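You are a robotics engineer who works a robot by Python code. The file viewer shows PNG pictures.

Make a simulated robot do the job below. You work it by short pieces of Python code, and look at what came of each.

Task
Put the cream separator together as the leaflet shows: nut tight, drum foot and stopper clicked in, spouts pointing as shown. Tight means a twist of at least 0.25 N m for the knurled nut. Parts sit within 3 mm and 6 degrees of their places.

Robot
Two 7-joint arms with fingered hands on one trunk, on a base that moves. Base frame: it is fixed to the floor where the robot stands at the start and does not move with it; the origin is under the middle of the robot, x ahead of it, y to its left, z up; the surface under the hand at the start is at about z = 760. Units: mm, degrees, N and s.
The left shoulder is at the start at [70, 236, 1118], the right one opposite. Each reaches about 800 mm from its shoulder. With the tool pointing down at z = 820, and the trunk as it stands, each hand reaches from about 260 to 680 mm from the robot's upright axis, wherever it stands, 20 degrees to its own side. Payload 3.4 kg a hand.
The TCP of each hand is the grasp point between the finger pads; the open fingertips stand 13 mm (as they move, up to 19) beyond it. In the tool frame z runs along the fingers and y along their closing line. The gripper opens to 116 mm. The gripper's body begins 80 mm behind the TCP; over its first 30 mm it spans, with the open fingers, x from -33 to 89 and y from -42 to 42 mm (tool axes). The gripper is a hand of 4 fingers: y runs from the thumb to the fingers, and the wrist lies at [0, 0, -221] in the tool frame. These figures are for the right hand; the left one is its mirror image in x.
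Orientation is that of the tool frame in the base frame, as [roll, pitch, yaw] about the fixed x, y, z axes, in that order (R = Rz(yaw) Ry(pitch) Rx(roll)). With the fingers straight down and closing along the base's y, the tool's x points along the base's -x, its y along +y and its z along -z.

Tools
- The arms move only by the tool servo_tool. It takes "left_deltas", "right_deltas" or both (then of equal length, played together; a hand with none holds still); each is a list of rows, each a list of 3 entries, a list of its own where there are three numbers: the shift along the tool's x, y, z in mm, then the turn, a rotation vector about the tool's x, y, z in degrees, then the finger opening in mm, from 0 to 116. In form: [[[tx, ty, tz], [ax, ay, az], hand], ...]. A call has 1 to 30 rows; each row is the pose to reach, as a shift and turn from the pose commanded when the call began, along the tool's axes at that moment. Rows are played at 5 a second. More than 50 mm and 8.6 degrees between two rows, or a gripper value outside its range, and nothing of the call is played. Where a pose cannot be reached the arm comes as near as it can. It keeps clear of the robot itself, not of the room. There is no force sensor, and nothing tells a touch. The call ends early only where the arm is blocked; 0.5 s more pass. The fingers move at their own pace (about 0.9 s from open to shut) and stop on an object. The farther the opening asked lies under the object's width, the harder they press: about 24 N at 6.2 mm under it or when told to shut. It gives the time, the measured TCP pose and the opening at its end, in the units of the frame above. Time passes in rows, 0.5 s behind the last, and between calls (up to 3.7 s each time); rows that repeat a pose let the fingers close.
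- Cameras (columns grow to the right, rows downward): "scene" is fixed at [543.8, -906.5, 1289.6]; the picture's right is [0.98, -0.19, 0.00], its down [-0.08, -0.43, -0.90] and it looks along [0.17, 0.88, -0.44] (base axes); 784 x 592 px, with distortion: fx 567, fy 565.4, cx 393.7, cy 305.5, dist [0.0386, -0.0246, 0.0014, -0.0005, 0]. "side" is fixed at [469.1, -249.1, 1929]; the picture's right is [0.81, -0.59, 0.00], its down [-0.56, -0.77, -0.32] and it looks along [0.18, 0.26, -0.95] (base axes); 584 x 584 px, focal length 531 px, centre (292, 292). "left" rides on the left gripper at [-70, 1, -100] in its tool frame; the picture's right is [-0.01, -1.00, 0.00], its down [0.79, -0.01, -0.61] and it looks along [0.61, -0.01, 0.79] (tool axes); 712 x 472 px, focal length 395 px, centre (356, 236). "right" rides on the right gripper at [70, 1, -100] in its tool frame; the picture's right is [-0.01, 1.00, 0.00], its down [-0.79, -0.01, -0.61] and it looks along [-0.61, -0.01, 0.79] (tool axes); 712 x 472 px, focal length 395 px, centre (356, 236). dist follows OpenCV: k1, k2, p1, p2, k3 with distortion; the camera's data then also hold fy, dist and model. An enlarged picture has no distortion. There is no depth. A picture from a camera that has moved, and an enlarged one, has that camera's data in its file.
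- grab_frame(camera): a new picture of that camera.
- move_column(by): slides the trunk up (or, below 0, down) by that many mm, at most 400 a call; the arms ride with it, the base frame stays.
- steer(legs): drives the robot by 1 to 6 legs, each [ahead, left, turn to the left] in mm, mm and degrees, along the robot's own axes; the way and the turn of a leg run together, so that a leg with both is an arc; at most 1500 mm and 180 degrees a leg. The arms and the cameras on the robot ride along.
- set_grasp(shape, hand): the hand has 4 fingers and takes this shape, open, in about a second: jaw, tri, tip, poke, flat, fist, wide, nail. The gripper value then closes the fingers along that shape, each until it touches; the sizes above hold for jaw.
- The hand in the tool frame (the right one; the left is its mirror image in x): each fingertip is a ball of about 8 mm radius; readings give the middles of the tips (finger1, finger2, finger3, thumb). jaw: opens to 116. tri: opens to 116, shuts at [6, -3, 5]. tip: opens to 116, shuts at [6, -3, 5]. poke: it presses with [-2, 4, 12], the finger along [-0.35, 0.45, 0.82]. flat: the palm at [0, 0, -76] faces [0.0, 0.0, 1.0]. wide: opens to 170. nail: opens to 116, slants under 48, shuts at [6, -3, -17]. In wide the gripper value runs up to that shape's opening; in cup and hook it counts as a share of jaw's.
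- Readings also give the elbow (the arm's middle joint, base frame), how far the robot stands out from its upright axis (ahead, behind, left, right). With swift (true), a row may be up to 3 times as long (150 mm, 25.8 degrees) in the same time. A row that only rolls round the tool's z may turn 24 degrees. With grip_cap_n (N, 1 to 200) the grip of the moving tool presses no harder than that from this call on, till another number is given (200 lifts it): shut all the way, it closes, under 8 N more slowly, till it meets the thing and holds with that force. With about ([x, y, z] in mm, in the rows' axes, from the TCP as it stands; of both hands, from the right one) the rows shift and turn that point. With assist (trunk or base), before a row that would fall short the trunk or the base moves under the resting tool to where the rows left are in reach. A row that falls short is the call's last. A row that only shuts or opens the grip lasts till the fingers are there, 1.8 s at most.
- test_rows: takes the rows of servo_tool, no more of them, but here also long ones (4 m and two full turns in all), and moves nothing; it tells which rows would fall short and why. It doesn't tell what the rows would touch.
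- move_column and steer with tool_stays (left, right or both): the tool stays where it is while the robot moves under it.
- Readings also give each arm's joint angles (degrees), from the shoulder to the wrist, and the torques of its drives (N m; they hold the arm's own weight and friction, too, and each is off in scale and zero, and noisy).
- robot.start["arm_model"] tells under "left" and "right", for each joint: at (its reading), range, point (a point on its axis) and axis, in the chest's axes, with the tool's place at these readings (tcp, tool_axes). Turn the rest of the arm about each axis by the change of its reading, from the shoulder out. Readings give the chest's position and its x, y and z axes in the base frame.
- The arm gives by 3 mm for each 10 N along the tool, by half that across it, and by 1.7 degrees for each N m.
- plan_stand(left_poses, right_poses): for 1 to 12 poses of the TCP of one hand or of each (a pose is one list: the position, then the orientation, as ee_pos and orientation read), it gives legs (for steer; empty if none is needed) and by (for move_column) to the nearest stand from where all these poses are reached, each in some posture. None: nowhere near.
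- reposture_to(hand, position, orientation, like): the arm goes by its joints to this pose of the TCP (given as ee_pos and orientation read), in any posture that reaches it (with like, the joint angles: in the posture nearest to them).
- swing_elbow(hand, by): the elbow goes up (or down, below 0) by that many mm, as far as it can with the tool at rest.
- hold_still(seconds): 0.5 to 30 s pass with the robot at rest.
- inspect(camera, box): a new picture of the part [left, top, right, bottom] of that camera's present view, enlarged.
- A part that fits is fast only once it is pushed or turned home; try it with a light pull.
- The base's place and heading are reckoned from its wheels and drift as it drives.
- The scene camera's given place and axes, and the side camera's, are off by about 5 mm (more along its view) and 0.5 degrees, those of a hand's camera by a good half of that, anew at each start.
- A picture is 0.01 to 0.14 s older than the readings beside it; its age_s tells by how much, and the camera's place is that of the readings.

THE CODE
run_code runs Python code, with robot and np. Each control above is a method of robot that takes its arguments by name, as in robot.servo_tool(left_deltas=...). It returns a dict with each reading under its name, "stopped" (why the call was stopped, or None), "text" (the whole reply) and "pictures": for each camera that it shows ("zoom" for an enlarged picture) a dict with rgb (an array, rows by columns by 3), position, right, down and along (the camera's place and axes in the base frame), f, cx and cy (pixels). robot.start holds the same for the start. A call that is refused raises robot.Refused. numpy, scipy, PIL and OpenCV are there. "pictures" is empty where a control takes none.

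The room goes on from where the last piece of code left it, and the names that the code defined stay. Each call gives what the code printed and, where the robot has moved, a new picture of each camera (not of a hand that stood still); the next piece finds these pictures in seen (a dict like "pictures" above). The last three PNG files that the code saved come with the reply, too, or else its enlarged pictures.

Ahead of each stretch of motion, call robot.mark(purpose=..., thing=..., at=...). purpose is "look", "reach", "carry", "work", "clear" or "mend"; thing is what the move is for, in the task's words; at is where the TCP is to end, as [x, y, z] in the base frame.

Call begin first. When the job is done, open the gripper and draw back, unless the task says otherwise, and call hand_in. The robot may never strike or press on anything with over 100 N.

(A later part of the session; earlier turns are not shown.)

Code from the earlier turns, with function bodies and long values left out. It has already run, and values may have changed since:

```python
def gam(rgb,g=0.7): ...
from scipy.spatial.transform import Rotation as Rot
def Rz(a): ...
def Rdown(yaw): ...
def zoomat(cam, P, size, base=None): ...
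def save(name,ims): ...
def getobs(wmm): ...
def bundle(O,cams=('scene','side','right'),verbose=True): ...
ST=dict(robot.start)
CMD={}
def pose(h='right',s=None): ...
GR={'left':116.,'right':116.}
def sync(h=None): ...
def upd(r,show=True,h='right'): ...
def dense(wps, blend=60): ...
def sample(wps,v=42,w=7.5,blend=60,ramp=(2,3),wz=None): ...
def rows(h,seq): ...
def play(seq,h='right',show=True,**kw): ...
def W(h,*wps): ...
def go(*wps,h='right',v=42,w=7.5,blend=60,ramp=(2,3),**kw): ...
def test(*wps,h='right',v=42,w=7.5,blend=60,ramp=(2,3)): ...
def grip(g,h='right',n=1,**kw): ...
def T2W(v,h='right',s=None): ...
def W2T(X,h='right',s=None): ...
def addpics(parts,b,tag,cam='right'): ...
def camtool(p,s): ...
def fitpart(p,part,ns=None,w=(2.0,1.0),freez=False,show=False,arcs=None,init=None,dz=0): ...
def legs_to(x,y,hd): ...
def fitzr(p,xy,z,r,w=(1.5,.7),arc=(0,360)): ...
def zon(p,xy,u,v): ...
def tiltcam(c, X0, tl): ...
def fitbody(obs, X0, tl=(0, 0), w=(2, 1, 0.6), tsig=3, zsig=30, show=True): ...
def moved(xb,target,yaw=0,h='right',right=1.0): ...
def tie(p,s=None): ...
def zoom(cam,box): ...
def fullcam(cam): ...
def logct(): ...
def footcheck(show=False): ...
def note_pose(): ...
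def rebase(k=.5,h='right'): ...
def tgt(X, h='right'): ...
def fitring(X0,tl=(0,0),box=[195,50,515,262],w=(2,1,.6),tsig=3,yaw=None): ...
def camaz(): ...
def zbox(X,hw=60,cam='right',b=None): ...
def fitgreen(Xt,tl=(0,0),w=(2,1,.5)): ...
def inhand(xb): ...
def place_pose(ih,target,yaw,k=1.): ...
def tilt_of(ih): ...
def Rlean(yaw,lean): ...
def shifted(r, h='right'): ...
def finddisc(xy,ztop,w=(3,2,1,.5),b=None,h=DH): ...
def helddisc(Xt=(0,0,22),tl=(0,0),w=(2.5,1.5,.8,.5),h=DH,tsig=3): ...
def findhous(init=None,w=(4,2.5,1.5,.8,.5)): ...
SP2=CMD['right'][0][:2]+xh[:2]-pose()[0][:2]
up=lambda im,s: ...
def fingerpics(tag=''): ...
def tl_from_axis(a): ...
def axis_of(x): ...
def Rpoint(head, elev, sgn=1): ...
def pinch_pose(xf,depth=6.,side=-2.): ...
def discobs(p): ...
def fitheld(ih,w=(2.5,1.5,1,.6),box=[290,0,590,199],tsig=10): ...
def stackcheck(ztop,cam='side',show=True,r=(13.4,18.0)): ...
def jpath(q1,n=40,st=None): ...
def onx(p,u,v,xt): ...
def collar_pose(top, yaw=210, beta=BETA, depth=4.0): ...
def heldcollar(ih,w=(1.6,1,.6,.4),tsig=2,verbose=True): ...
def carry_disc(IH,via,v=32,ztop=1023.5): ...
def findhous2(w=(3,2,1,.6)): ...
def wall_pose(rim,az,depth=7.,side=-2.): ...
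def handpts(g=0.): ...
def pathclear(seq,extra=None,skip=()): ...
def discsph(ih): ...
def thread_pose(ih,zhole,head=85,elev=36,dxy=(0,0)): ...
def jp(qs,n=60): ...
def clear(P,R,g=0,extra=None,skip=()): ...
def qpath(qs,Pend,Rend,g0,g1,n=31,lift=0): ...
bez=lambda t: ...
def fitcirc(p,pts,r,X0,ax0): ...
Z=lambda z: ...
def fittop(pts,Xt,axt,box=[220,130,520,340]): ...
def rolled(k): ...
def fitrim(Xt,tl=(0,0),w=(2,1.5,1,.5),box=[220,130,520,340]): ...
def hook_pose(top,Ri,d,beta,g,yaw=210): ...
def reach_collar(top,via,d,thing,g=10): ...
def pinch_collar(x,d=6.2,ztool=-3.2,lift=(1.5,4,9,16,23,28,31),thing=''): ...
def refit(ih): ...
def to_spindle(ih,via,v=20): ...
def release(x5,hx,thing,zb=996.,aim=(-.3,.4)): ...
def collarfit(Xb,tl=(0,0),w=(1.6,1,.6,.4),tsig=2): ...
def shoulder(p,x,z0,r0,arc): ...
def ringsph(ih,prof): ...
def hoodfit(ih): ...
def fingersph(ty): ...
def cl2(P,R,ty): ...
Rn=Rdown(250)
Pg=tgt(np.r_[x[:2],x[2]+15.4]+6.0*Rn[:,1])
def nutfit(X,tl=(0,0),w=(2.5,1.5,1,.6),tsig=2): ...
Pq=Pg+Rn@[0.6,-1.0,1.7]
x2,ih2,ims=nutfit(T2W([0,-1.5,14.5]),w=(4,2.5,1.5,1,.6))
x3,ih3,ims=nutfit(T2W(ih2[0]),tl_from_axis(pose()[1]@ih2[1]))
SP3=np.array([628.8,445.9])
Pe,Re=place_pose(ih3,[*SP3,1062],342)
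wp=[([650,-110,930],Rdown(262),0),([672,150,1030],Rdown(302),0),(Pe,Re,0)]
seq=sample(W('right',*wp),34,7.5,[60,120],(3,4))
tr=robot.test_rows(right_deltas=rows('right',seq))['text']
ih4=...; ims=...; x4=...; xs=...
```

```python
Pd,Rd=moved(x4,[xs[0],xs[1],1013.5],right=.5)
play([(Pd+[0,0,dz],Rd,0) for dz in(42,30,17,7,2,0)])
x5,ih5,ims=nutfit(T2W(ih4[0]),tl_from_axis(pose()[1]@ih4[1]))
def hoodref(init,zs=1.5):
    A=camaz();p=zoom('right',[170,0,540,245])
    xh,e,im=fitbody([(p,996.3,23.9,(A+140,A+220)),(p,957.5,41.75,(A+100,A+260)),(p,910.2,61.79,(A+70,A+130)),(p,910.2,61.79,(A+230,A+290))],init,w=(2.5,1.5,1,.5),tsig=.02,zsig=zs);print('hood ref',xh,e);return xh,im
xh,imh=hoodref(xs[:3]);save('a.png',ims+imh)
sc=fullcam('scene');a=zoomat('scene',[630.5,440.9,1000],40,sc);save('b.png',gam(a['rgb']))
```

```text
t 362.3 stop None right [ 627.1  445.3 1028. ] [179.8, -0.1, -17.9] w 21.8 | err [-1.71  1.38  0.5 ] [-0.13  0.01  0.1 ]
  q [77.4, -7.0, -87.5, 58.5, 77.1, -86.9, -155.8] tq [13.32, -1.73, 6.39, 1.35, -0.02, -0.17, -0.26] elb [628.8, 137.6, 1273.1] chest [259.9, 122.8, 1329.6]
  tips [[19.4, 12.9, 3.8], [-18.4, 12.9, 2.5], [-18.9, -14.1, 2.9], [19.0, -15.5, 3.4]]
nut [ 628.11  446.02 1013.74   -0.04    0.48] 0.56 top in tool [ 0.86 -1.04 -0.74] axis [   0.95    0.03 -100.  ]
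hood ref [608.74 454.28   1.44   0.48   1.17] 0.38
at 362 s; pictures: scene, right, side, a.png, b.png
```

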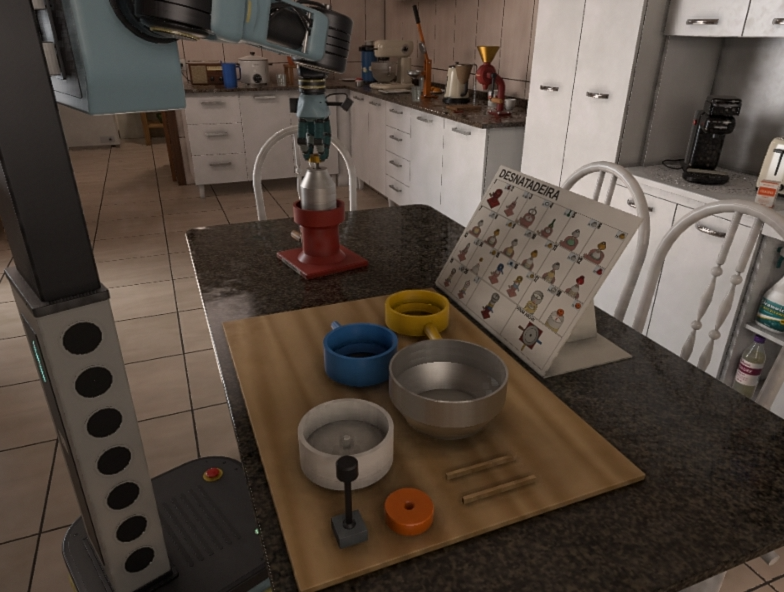

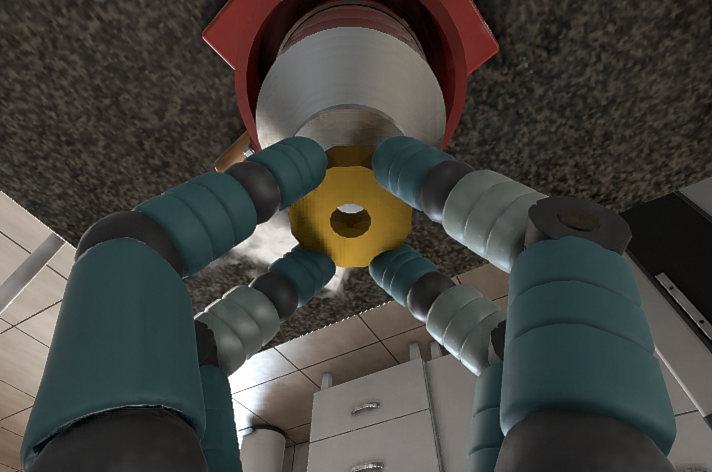

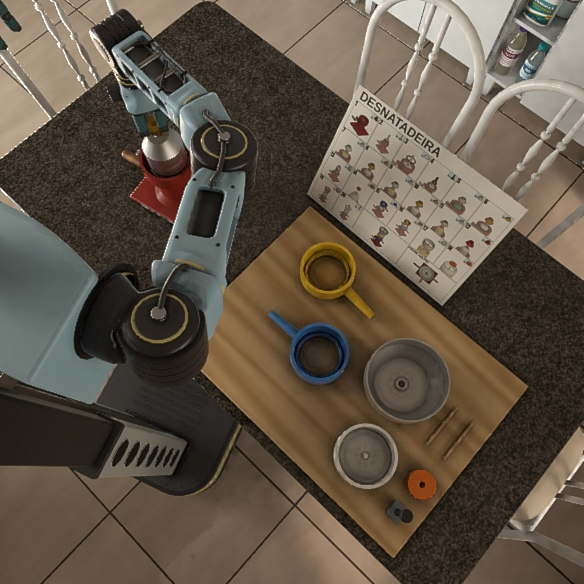

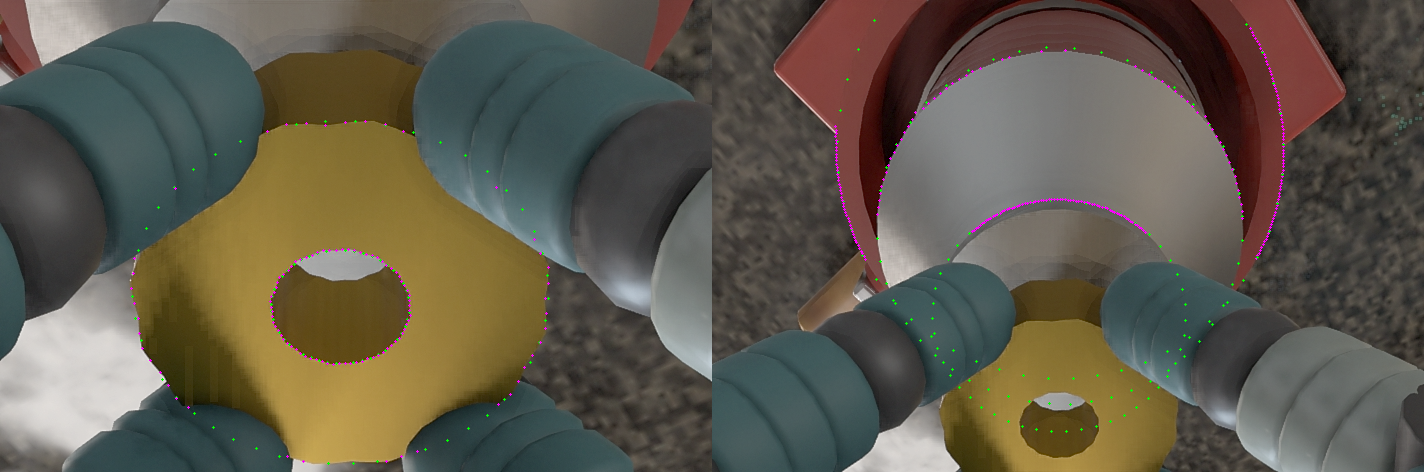

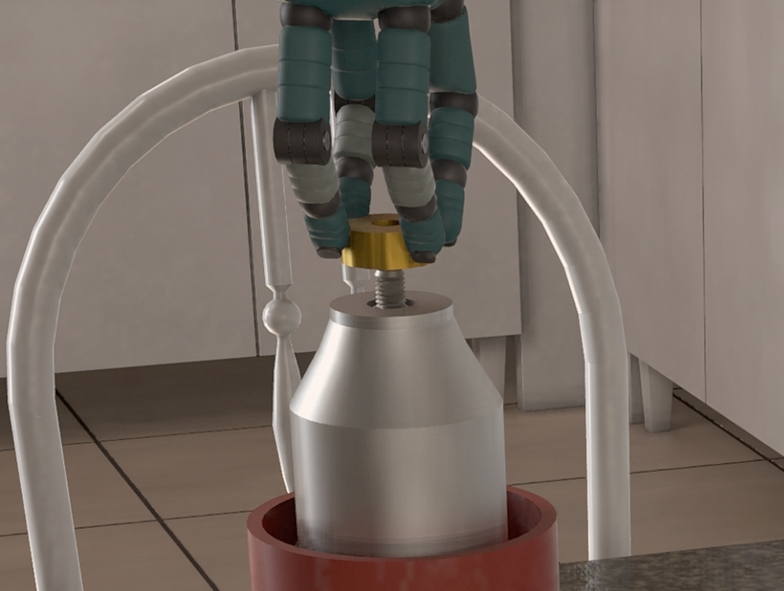

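```python
def hoodref(init=(628.6,445.5,911),zs=2):
    A=camaz();p=zoom('right',[170,0,540,245])
    xh,e,im=fitbody([(p,47.3,41.75,(A+100,A+260))]+[(p,0,r,a) for r in(55.68,61.79) for a in((A+75,A+135),(A+225,A+285))],init,w=(2.5,1.5,1,.5),tsig=.02,zsig=zs);print('hood ref',xh,e);return xh,im
xh,imh=hoodref();print('nut off axis',x5[:2]-xh[:2],'bottom over tip',x5[2]-(xh[2]+99.2));save('a.png',imh)
```

```text
hood ref [627.68 446.58 911.73   0.26   0.26] 0.21
nut off axis [ 0.43 -0.56] bottom over tip 2.8105864860738166
at 362 s; pictures: a.png
```

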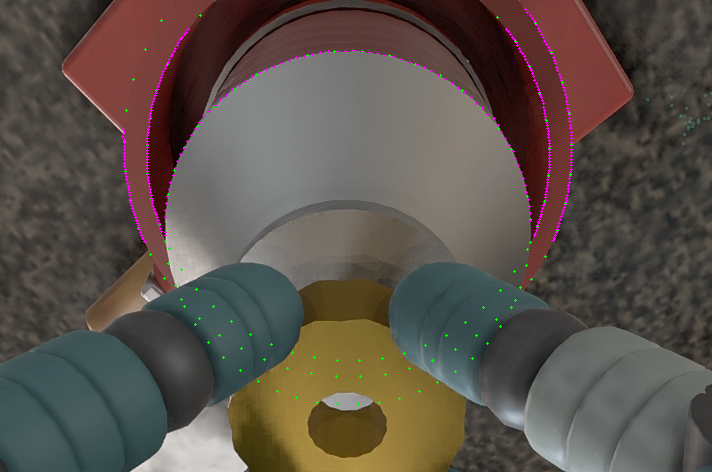

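```python
def state(ih):
    x,ih,ims=nutfit(T2W(ih[0]),tl_from_axis(pose()[1]@ih[1]));xh,imh=hoodref();ax=xh[:3]+99.2*axis_of(xh)
    print('OFF',x[:2]-ax[:2],'bottom below tip',round(ax[2]-x[2],2));sc=fullcam('scene');a=zoomat('scene',[630.5,440.9,1000],40,sc);save('a.png',ims+imh);save('b.png',up(gam(a['rgb'])[150:400,230:560],3));return x,ih
play([(Pd+[0,0,-dz],Rd,0) for dz in(2,4,6)])
x6,ih6=state(ih5)
```

```text
t 363.1 stop None right [ 628.2  443.8 1023.4] [179.8, -0.1, -17.9] w 21.8 | err [-0.61 -0.12  1.9 ] [-0.13  0.01  0.1 ]
  q [77.0, -7.0, -87.7, 58.2, 76.9, -86.5, -155.9] tq [12.35, -1.73, 5.56, 0.43, -0.14, -0.18, -0.27] elb [631.8, 135.4, 1270.1] chest [259.7, 122.7, 1329.7]
  tips [[19.4, 12.9, 3.8], [-18.4, 12.9, 2.5], [-18.9, -14.1, 2.9], [19.0, -15.5, 3.4]]
nut [ 629.23  444.57 1009.27    0.04    0.39] 0.54 top in tool [ 0.85 -1.06 -0.88] axis [   0.85    0.21 -100.  ]
hood ref [628.71 445.6  911.46   0.24   0.  ] 0.25
OFF [ 0.52 -0.61] bottom below tip 1.38
at 363 s; pictures: scene, right, side, a.png, b.png
```

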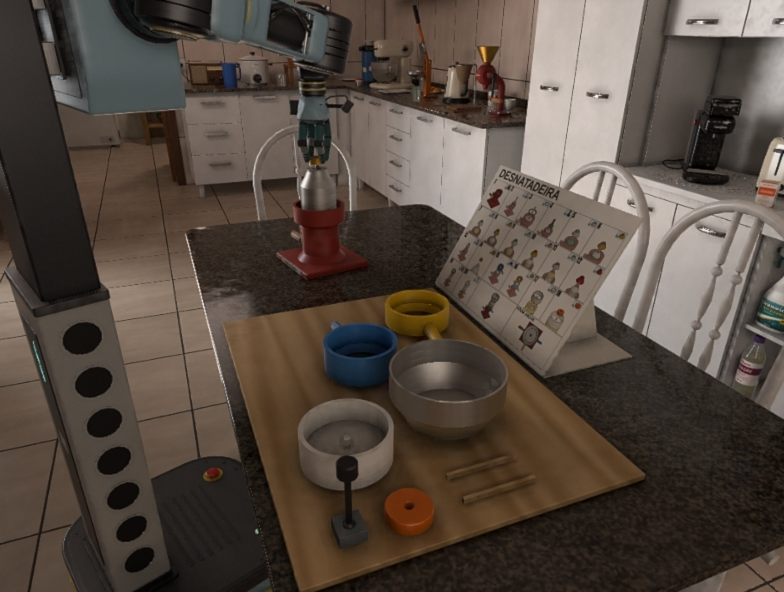

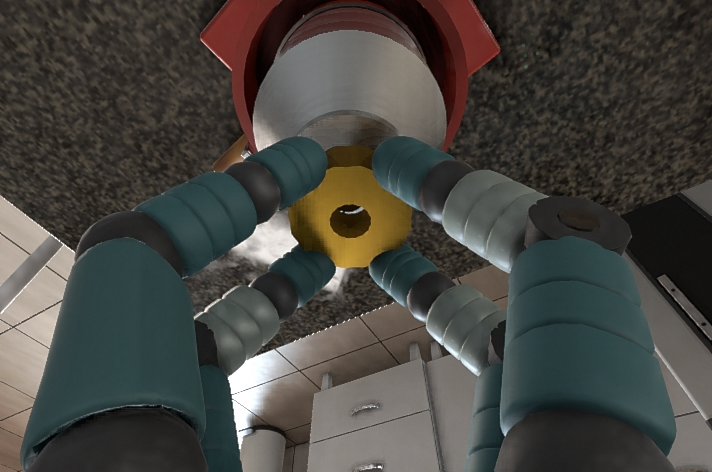

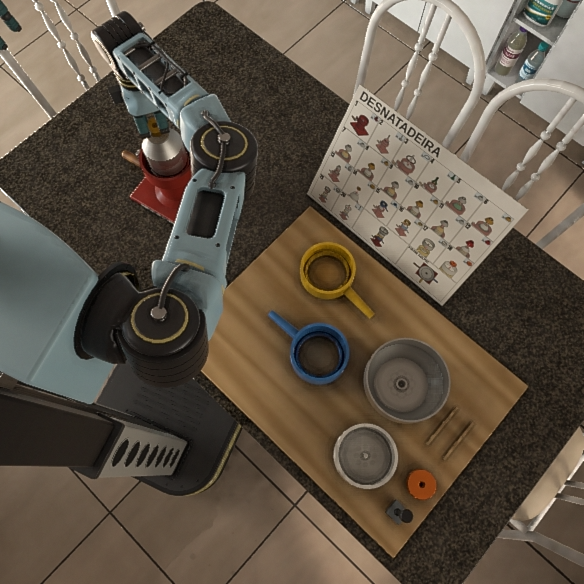

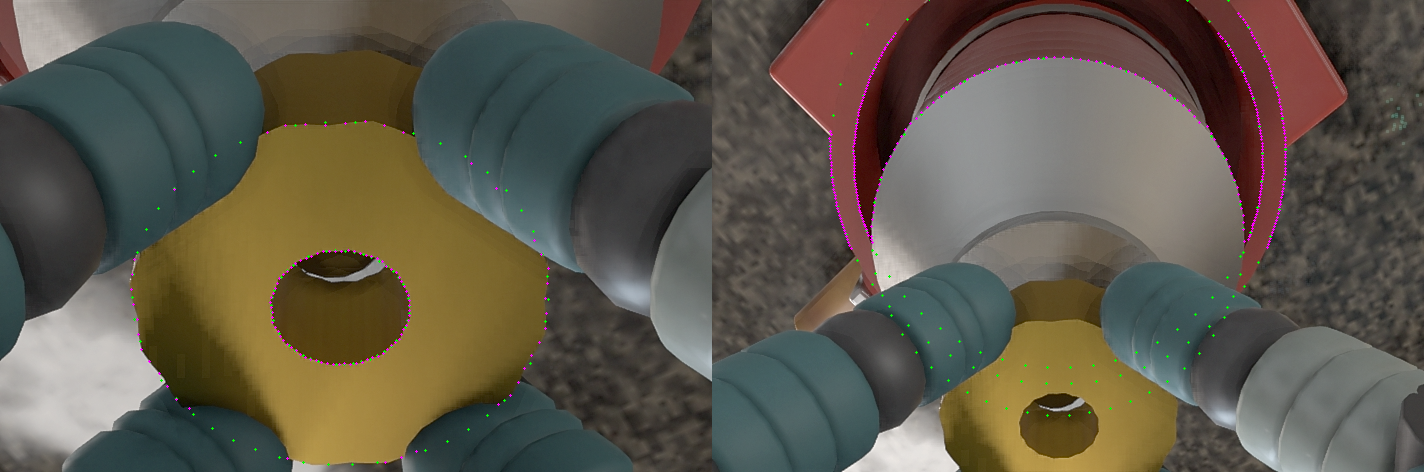

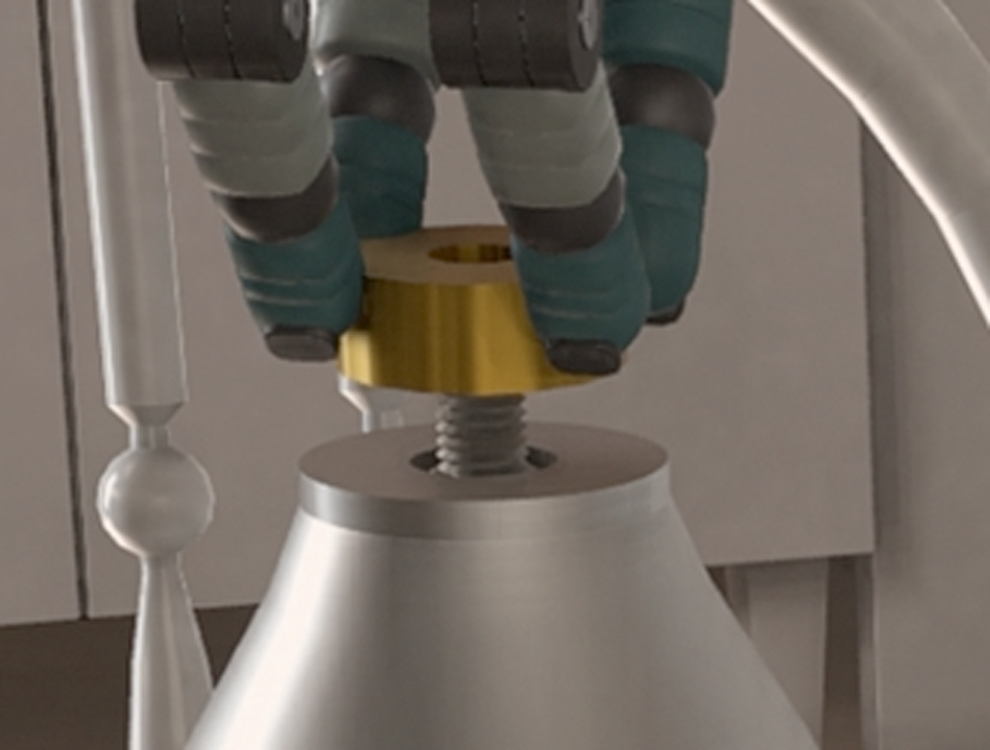

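```python
def screw(ang,dz,c,g=0,step=20,shift=(0,0),ramp=True,**kw):
    # roll clockwise by ang about the tool point c (x,y), sinking dz
    P0,R0=CMD['right'];c=np.array([c[0],c[1],0.]);C=P0+R0@c
    n=int(np.ceil(abs(ang)/step))+(1 if ramp else 0);sp=np.ones(n)
    if ramp and n>2: sp[0]=sp[-1]=.5
    ks=np.cumsum(sp)/sp.sum();seq=[]
    for k in ks:
        R=R0@Rot.from_euler('z',ang*k,degrees=True).as_matrix();seq.append((C-R@c+np.r_[np.array(shift)*min(1,3*k),-dz*k],R,g))
    return seq
def playroll(seq,h='right',show=True,**kw):
    P0,R0=CMD[h];a=0;rw=[];Rp=R0
    for P,R,g in seq:
        a+=np.degrees(Rot.from_matrix(Rp.T@R).as_rotvec()[2]);Rp=R;rw.append([(R0.T@(P-P0)).tolist(),[0,0,float(a)],float(g)])
    r=robot.servo_tool(**{h+'_deltas':rw},**kw);CMD[h]=(np.array(seq[-1][0],float),seq[-1][1]);GR[h]=seq[-1][2];upd(r,show,h)
    if r.get('stopped') or 'short' in r['text']: print('!!',r.get('stopped'),[l for l in r['text'].split('\n') if 'short' in l]);sync(h)
    return r
robot.mark(purpose='work',thing='knurled nut, screw it on',at=[628.5,445,1010])
try: playroll(screw(132,1.2,(0.85,-1.06),shift=(-.4,.5)))
except robot.Refused as ex: print('refused',ex)
x7,ih7=state(ih6)
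```

```text
t 365.4 stop None right [ 629.   446.5 1020.6] [-179.6, 0.0, -149.7] w 21.7 | err [-0.75 -0.01  0.31] [-0.25 -0.16  0.3 ]
  q [73.4, -8.1, -82.1, 56.9, 70.5, -89.5, -25.6] tq [13.03, -2.22, 5.68, 1.31, -0.15, -0.49, -0.24] elb [624.8, 138.4, 1258.4] chest [259.3, 121.3, 1329.7]
  tips [[19.4, 12.9, 3.8], [-18.4, 12.9, 2.5], [-18.9, -14.1, 2.9], [19.0, -15.5, 3.4]]
nut [ 628.84  445.2  1006.5     0.19   -0.52] 0.54 top in tool [ 0.93 -1.02 -0.89] axis [  0.95  -0.53 -99.99]
hood ref [628.93 445.99 911.03   0.28  -0.  ] 0.26
OFF [-0.08 -0.29] bottom below tip 3.73
at 365 s; pictures: scene, right, side, a.png, b.png
```

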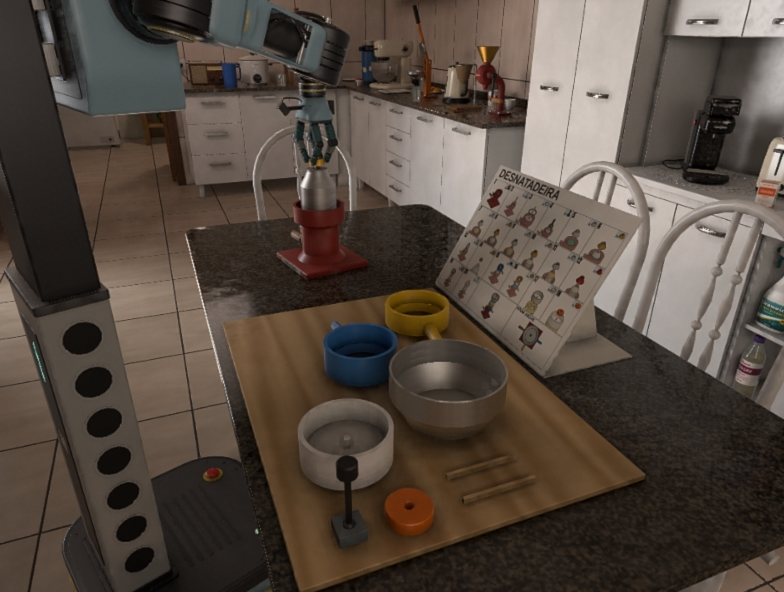

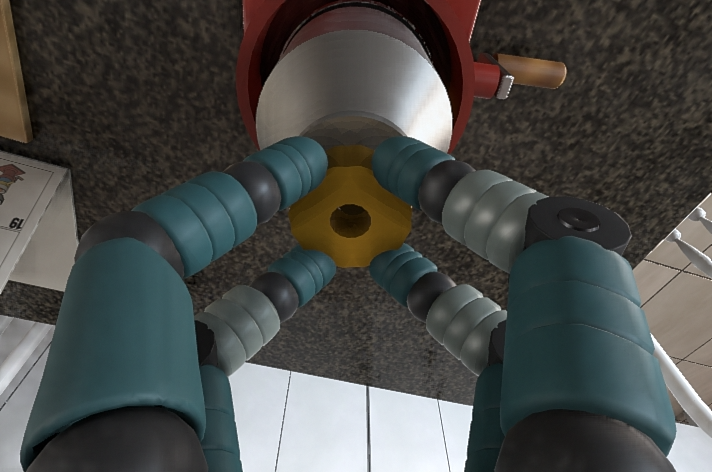

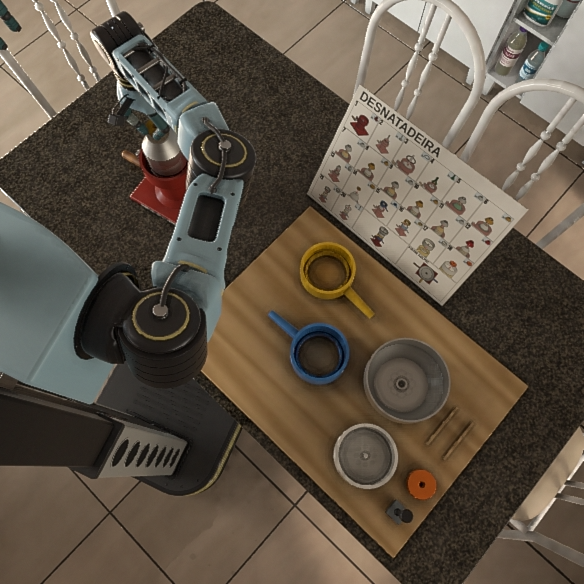

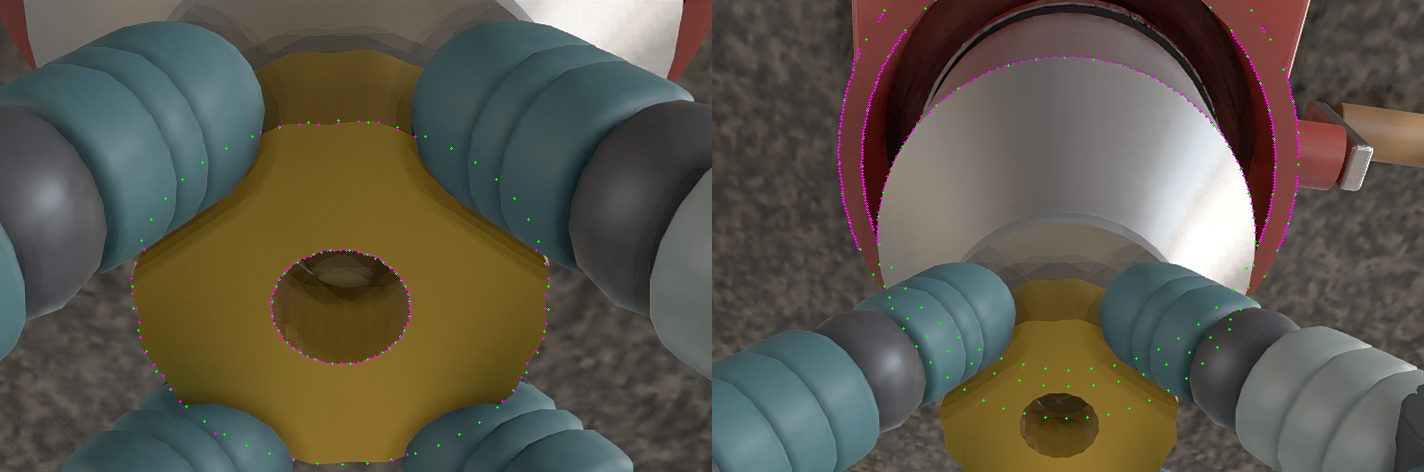

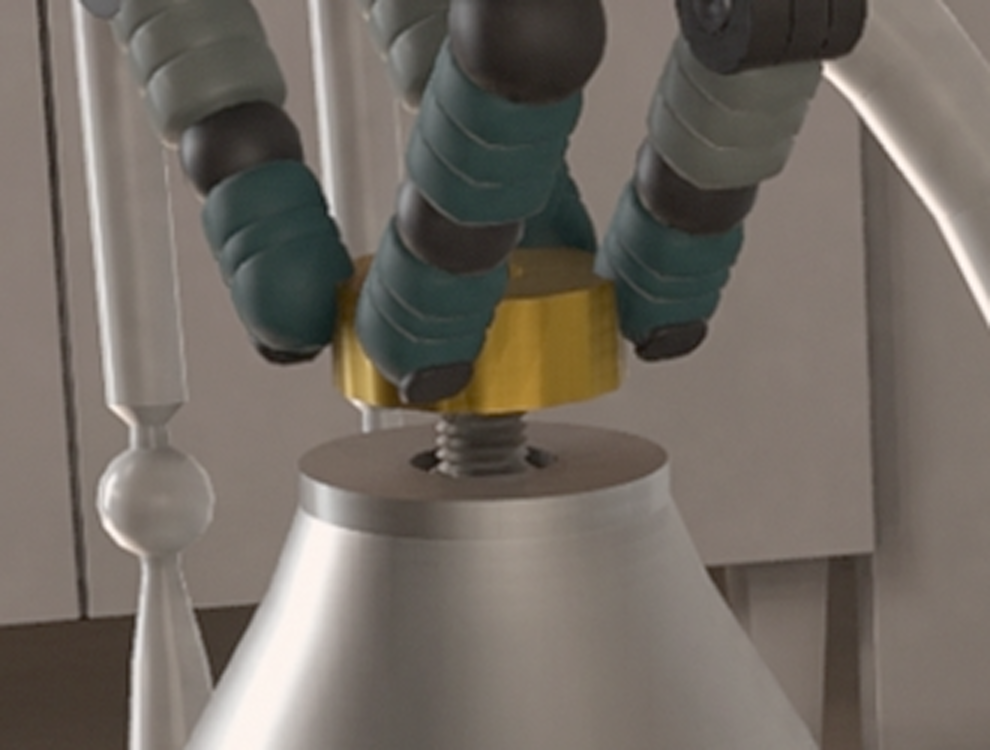

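```python
playroll(screw(40,3.2,(0.9,-1.04)))
x8,ih8=state(ih7)
```

```text
t 366.6 stop None right [ 629.8  444.9 1017.5] [-179.9, 0.0, 170.0] w 21.5 | err [-0.76 -1.13  0.41] [-0.01  0.06  0.  ]
  q [71.2, -8.0, -79.4, 57.1, 67.3, -90.5, 14.0] tq [14.0, -0.32, 4.77, 1.71, -0.13, -1.1, -0.23] elb [621.0, 138.8, 1249.7] chest [258.5, 122.2, 1330.0]
  tips [[19.4, 12.9, 3.8], [-18.4, 12.9, 2.5], [-18.9, -14.1, 2.9], [19.0, -15.5, 3.4]]
nut [ 628.64  444.34 1003.4     0.1    -0.21] 0.55 top in tool [ 1.09 -0.79 -0.89] axis [   0.33   -0.4  -100.  ]
hood ref [629.14 444.34 911.08   0.    -0.  ] 0.27
OFF [-0.49  0.01] bottom below tip 6.89
at 367 s; pictures: scene, right, side, a.png, b.png
```

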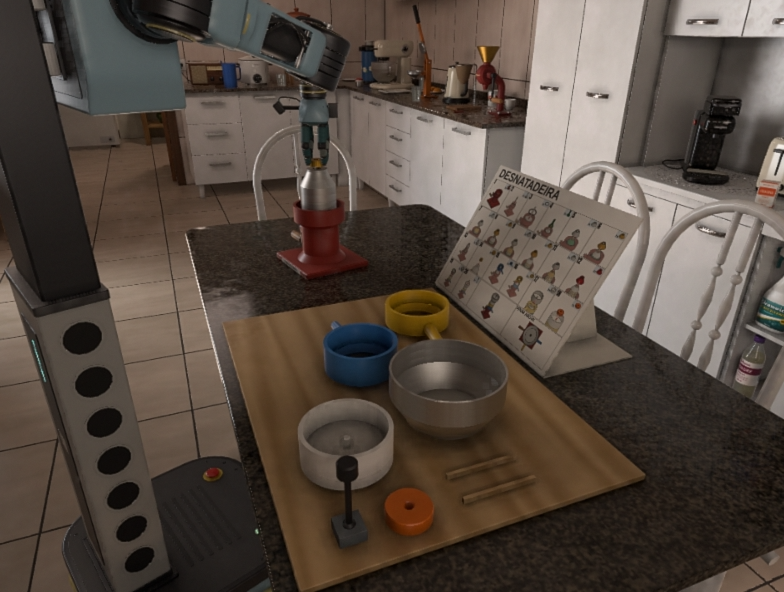

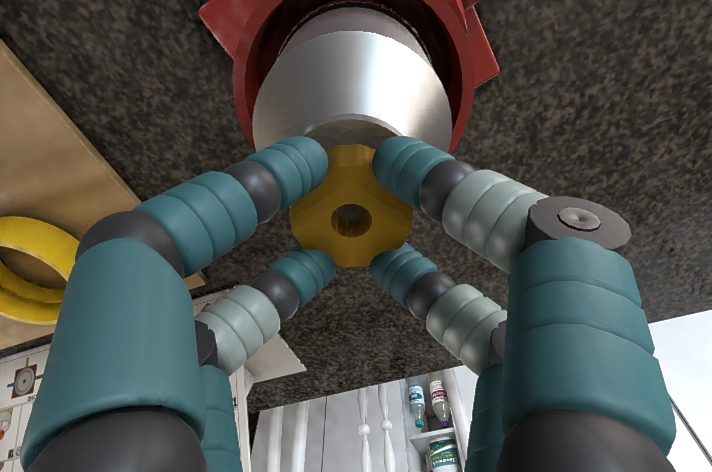

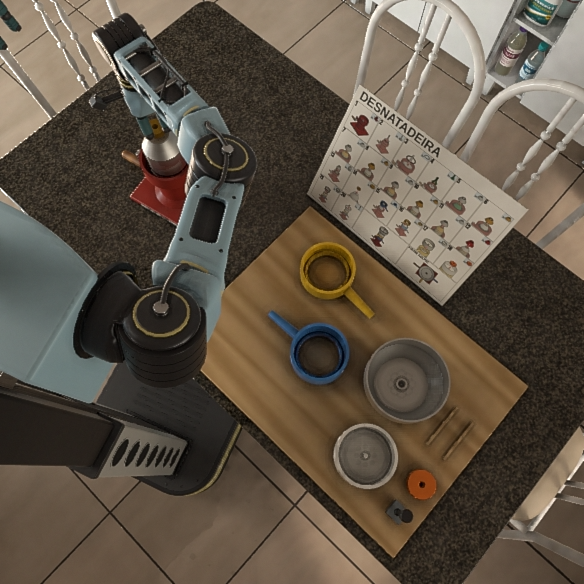

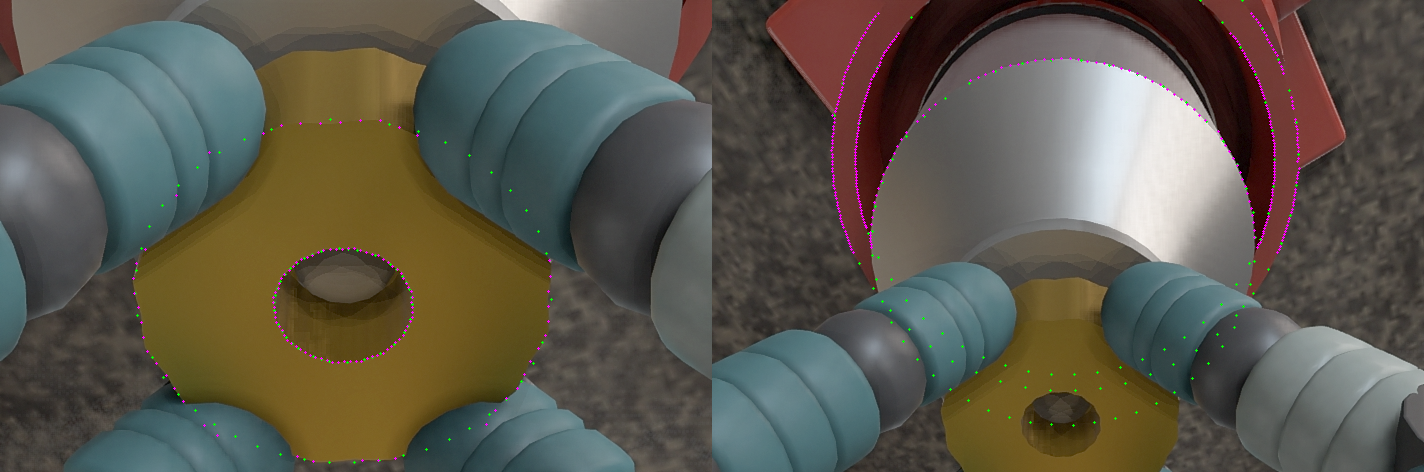

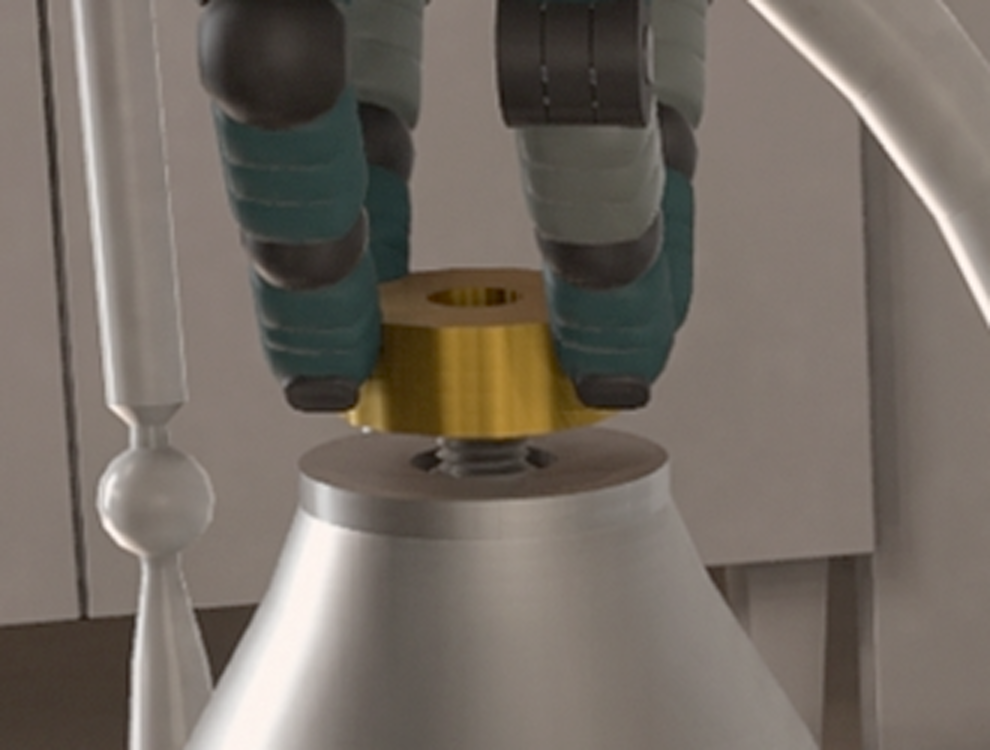

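```python
print(ST['text'])
x9,ih9=state(ih8)
p=fullcam('right');save('c.png',p['rgb'])
```

```text
time_s: 366.6
left_ee_pos: [450.7, 547.8, 1308.2]
left_orientation: [-179.8, 0.0, -149.2]
left_grip_width: 115.9
left_shape: jaw
left_fingertips: [[-19.4, 66.1, 5.0], [19.1, 66.2, 5.1], [19.2, -66.7, 5.6], [-18.4, -66.3, 4.7]]
left_joint angles: [111.5, 63.9, -76.7, 111.7, 112.6, -115.8, 144.3]
left_joint torques: [7.58, -1.62, 5.26, -0.85, 0.01, 0.1, -0.02]
left_elbow: [192.1, 624.1, 1391.3]
right_ee_pos: [629.8, 444.9, 1017.5]
right_orientation: [-179.9, 0.0, 170.0]
right_grip_width: 21.5
right_shape: jaw
right_fingertips: [[19.4, 12.9, 3.8], [-18.4, 12.9, 2.5], [-18.9, -14.1, 2.9], [19.0, -15.5, 3.4]]
right_joint angles: [71.2, -8.0, -79.4, 57.1, 67.3, -90.5, 14.0]
right_joint torques: [14.0, -0.32, 4.77, 1.71, -0.13, -1.1, -0.23]
right_elbow: [621.0, 138.8, 1249.7]
right joints allow a turn about the tool's z of: [170.0, -180.0]
trunk travel left (down, up): [-836.0, 104.0]
robot x, y, heading: [258.6, 120.1, 30.8]
stands out: [546.0, 263.0, 542.0, 292.0]
chest position: [258.5, 122.2, 1330.0]
chest axes: [[0.8596, 0.5109, -0.0034], [-0.5109, 0.8596, -0.0026], [0.0016, 0.004, 1.0]]
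nut [ 628.61  444.35 1003.43    0.1    -0.15] 0.55 top in tool [ 1.11 -0.79 -0.92] axis [   0.22   -0.39 -100.  ]
hood ref [629.14 444.34 911.08   0.    -0.  ] 0.28
OFF [-0.53  0.01] bottom below tip 6.86
at 367 s; pictures: a.png, b.png, c.png
```

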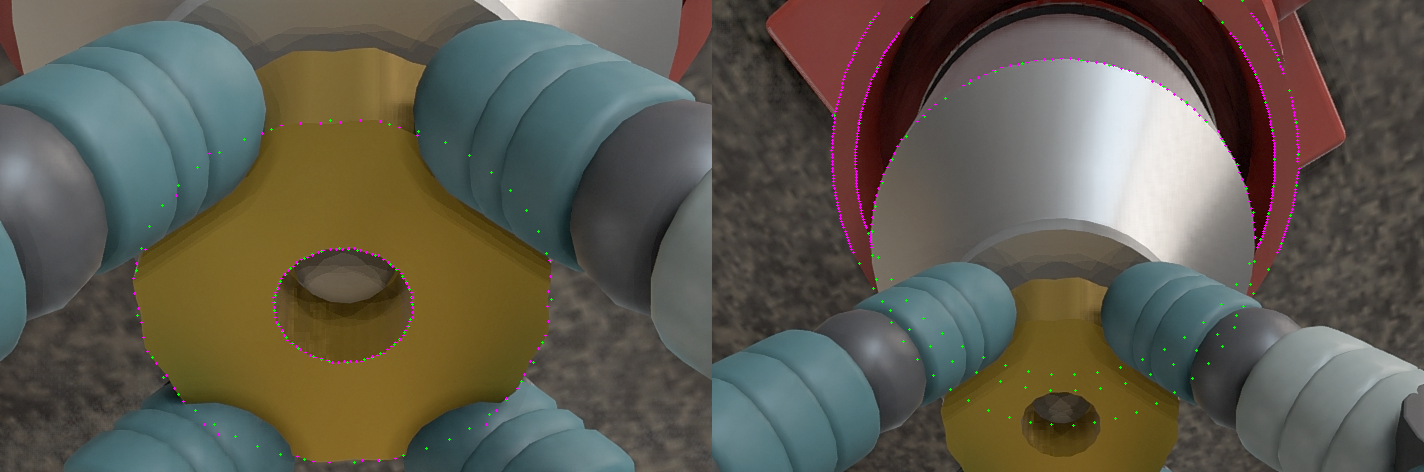

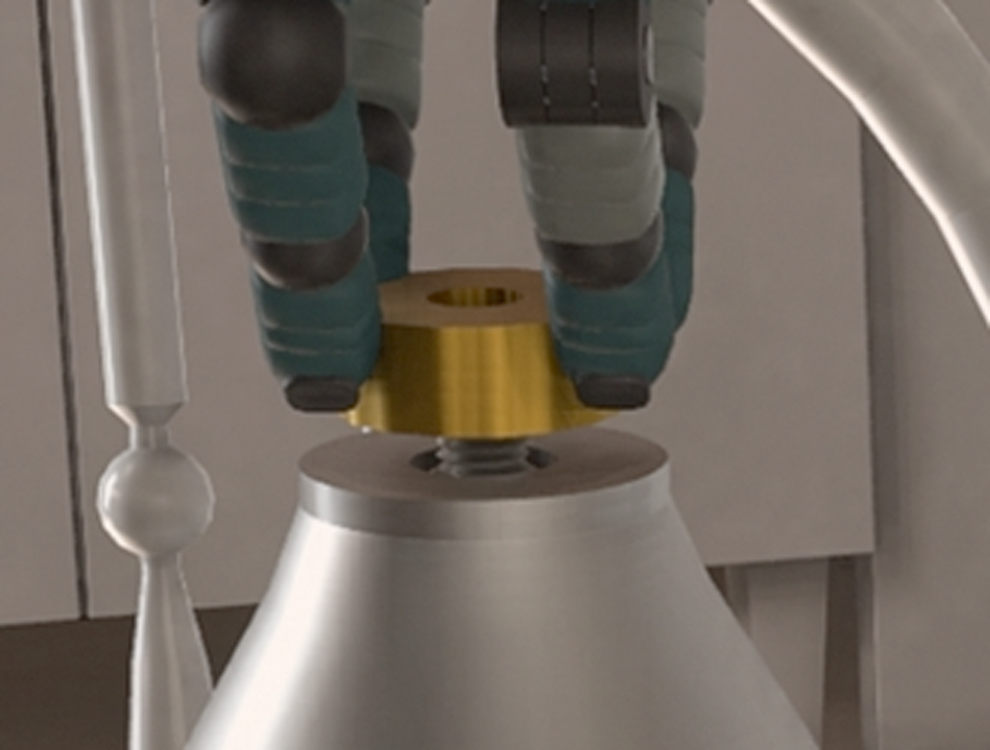

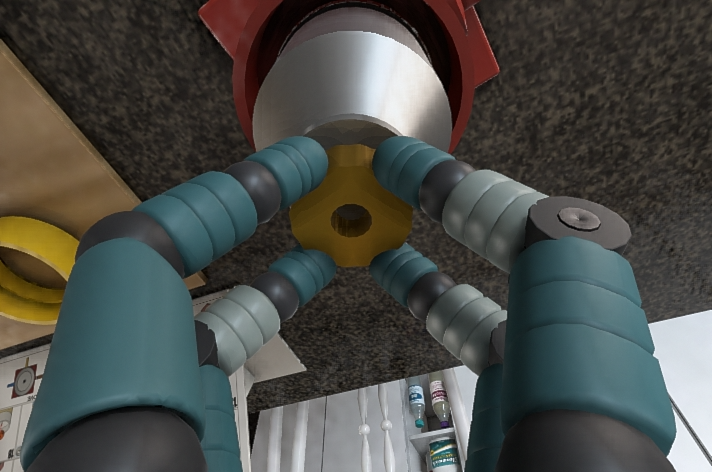

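```python
robot.mark(purpose='work',thing='knurled nut',at=[629.8,445.0,1014.5])
c=(ih9[0]+15*ih9[1])[:2]
seq=screw(45,2.6,c,g=0,step=20,shift=(-0.4,-0.55))
r=playroll(seq)
print(ST['right_joint torques'],ST['right_joint angles'],pose()[0]-CMD['right'][0],ST['right_fingertips'])
x10,ih10=state(ih9)
```

```text
t 367.9 stop None right [ 629.4  446.  1017.1] [-179.9, 0.0, 125.0] w 21.5 | err [-0.81  1.56  2.6 ] [0.03 0.13 0.  ]
  q [69.4, -8.2, -76.3, 57.5, 63.9, -92.2, 58.4] tq [10.29, -1.44, 3.57, 1.41, 0.52, -1.32, -0.24] elb [621.4, 136.8, 1240.6] chest [258.9, 123.4, 1328.7]
  tips [[19.4, 12.9, 3.8], [-18.4, 12.9, 2.5], [-18.8, -14.0, 3.4], [19.0, -15.5, 3.4]]
[10.29, -1.44, 3.57, 1.41, 0.52, -1.32, -0.24] [69.4, -8.2, -76.3, 57.5, 63.9, -92.2, 58.4] [-0.81  1.56  2.6 ] [[19.4, 12.9, 3.8], [-18.4, 12.9, 2.5], [-18.8, -14.0, 3.4], [19.0, -15.5, 3.4]]
nut [ 628.06  446.52 1003.33   -0.07   -0.12] 0.58 top in tool [ 1.22 -0.82 -1.23] axis [   0.22   -0.27 -100.  ]
hood ref [628.36 446.2  911.4    0.    -0.  ] 0.24
OFF [-0.29  0.32] bottom below tip 7.27
at 368 s; pictures: scene, right, side, a.png, b.png
```

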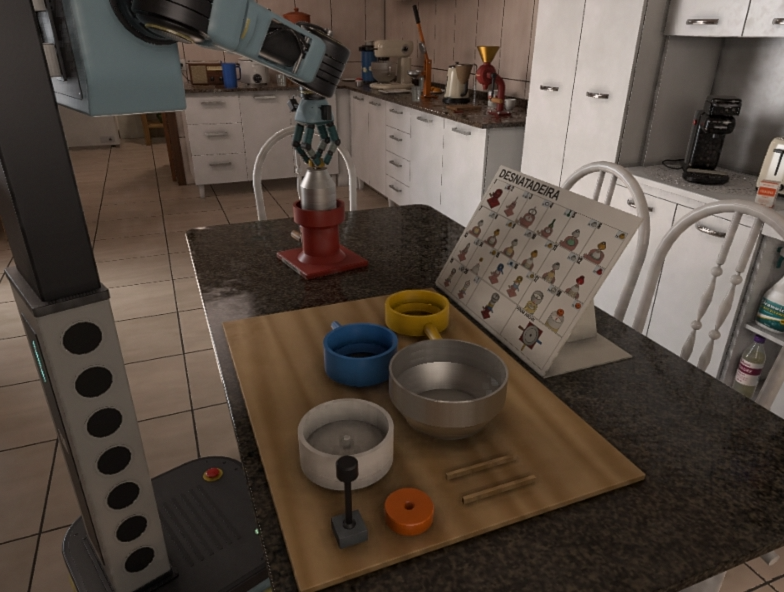

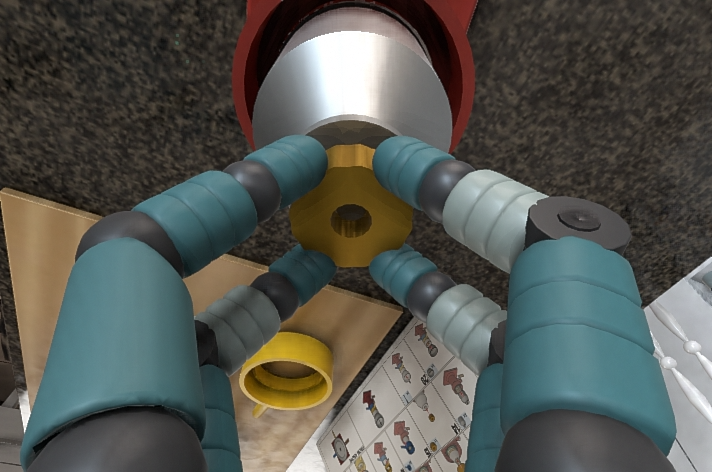

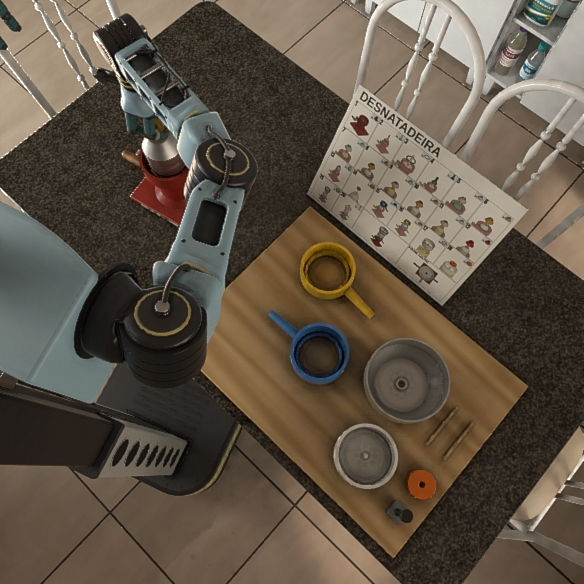

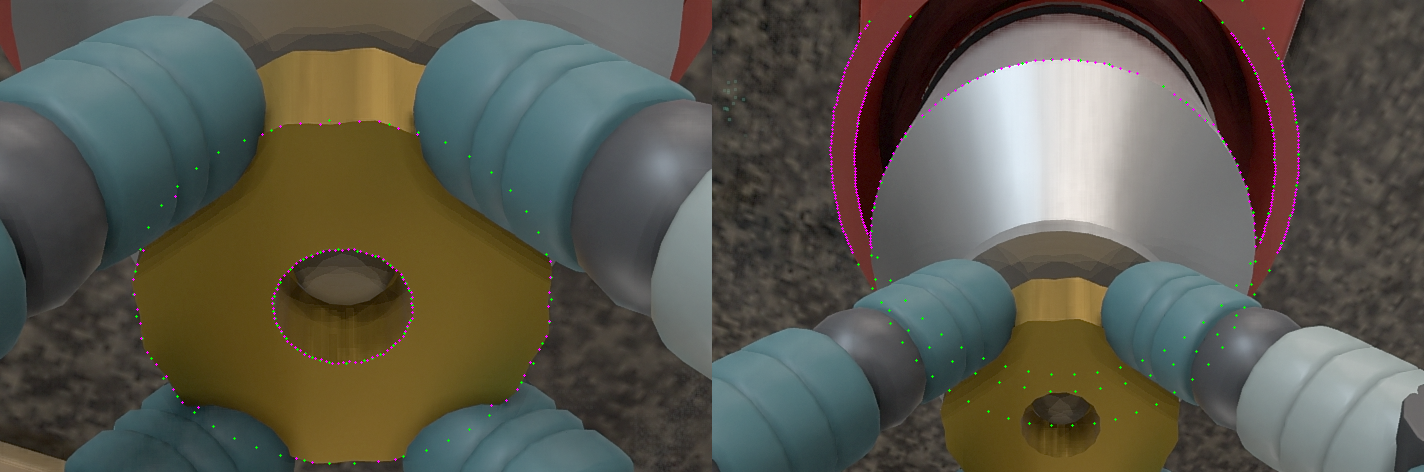

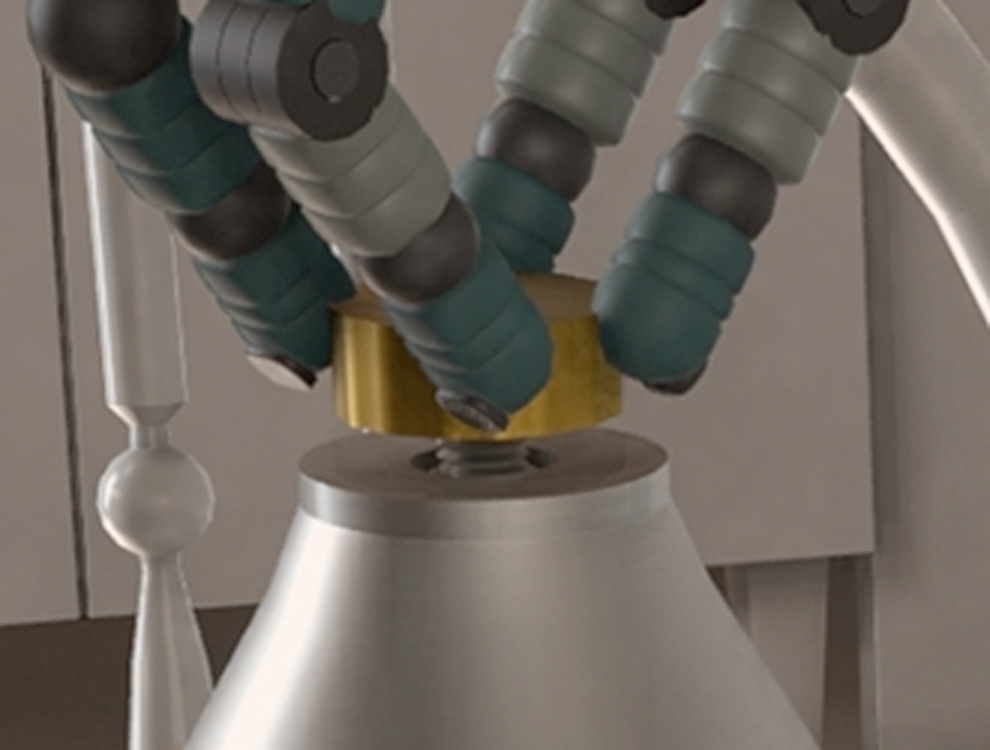

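```python
def gap():
    sc=fullcam('scene');a=zoomat('scene',[630.5,440.9,1000],40,sc);return a
a_prev=gap()
c=(ih10[0]+15*ih10[1])[:2]
seq=screw(105,0.0,c,g=0,step=20,shift=(0,0.3))
r=playroll(seq)
x11,ih11=state(ih10)
```

```text
t 370.0 stop None right [ 627.9  444.3 1016.3] [179.9, -0.1, 19.9] w 21.3 | err [-0.07  0.22  1.8 ] [ 0.03 -0.08 -0.1 ]
  q [62.8, -10.1, -66.3, 58.4, 51.8, -97.4, 160.8] tq [10.39, -4.15, 3.83, 3.63, 0.81, -0.8, -0.26] elb [604.2, 137.4, 1220.6] chest [258.5, 121.8, 1329.1]
  tips [[19.4, 12.9, 3.8], [-18.1, 12.0, 2.1], [-18.8, -14.0, 3.4], [18.8, -15.9, 3.4]]
nut [ 628.81  446.11 1002.63   -0.22   -0.16] 0.63 top in tool [ 1.46 -1.46 -1.33] axis [   0.03   -0.28 -100.  ]
hood ref [628.24 445.9  910.95   0.     0.  ] 0.24
OFF [0.57 0.22] bottom below tip 7.52
at 370 s; pictures: scene, right, side, a.png, b.png
```

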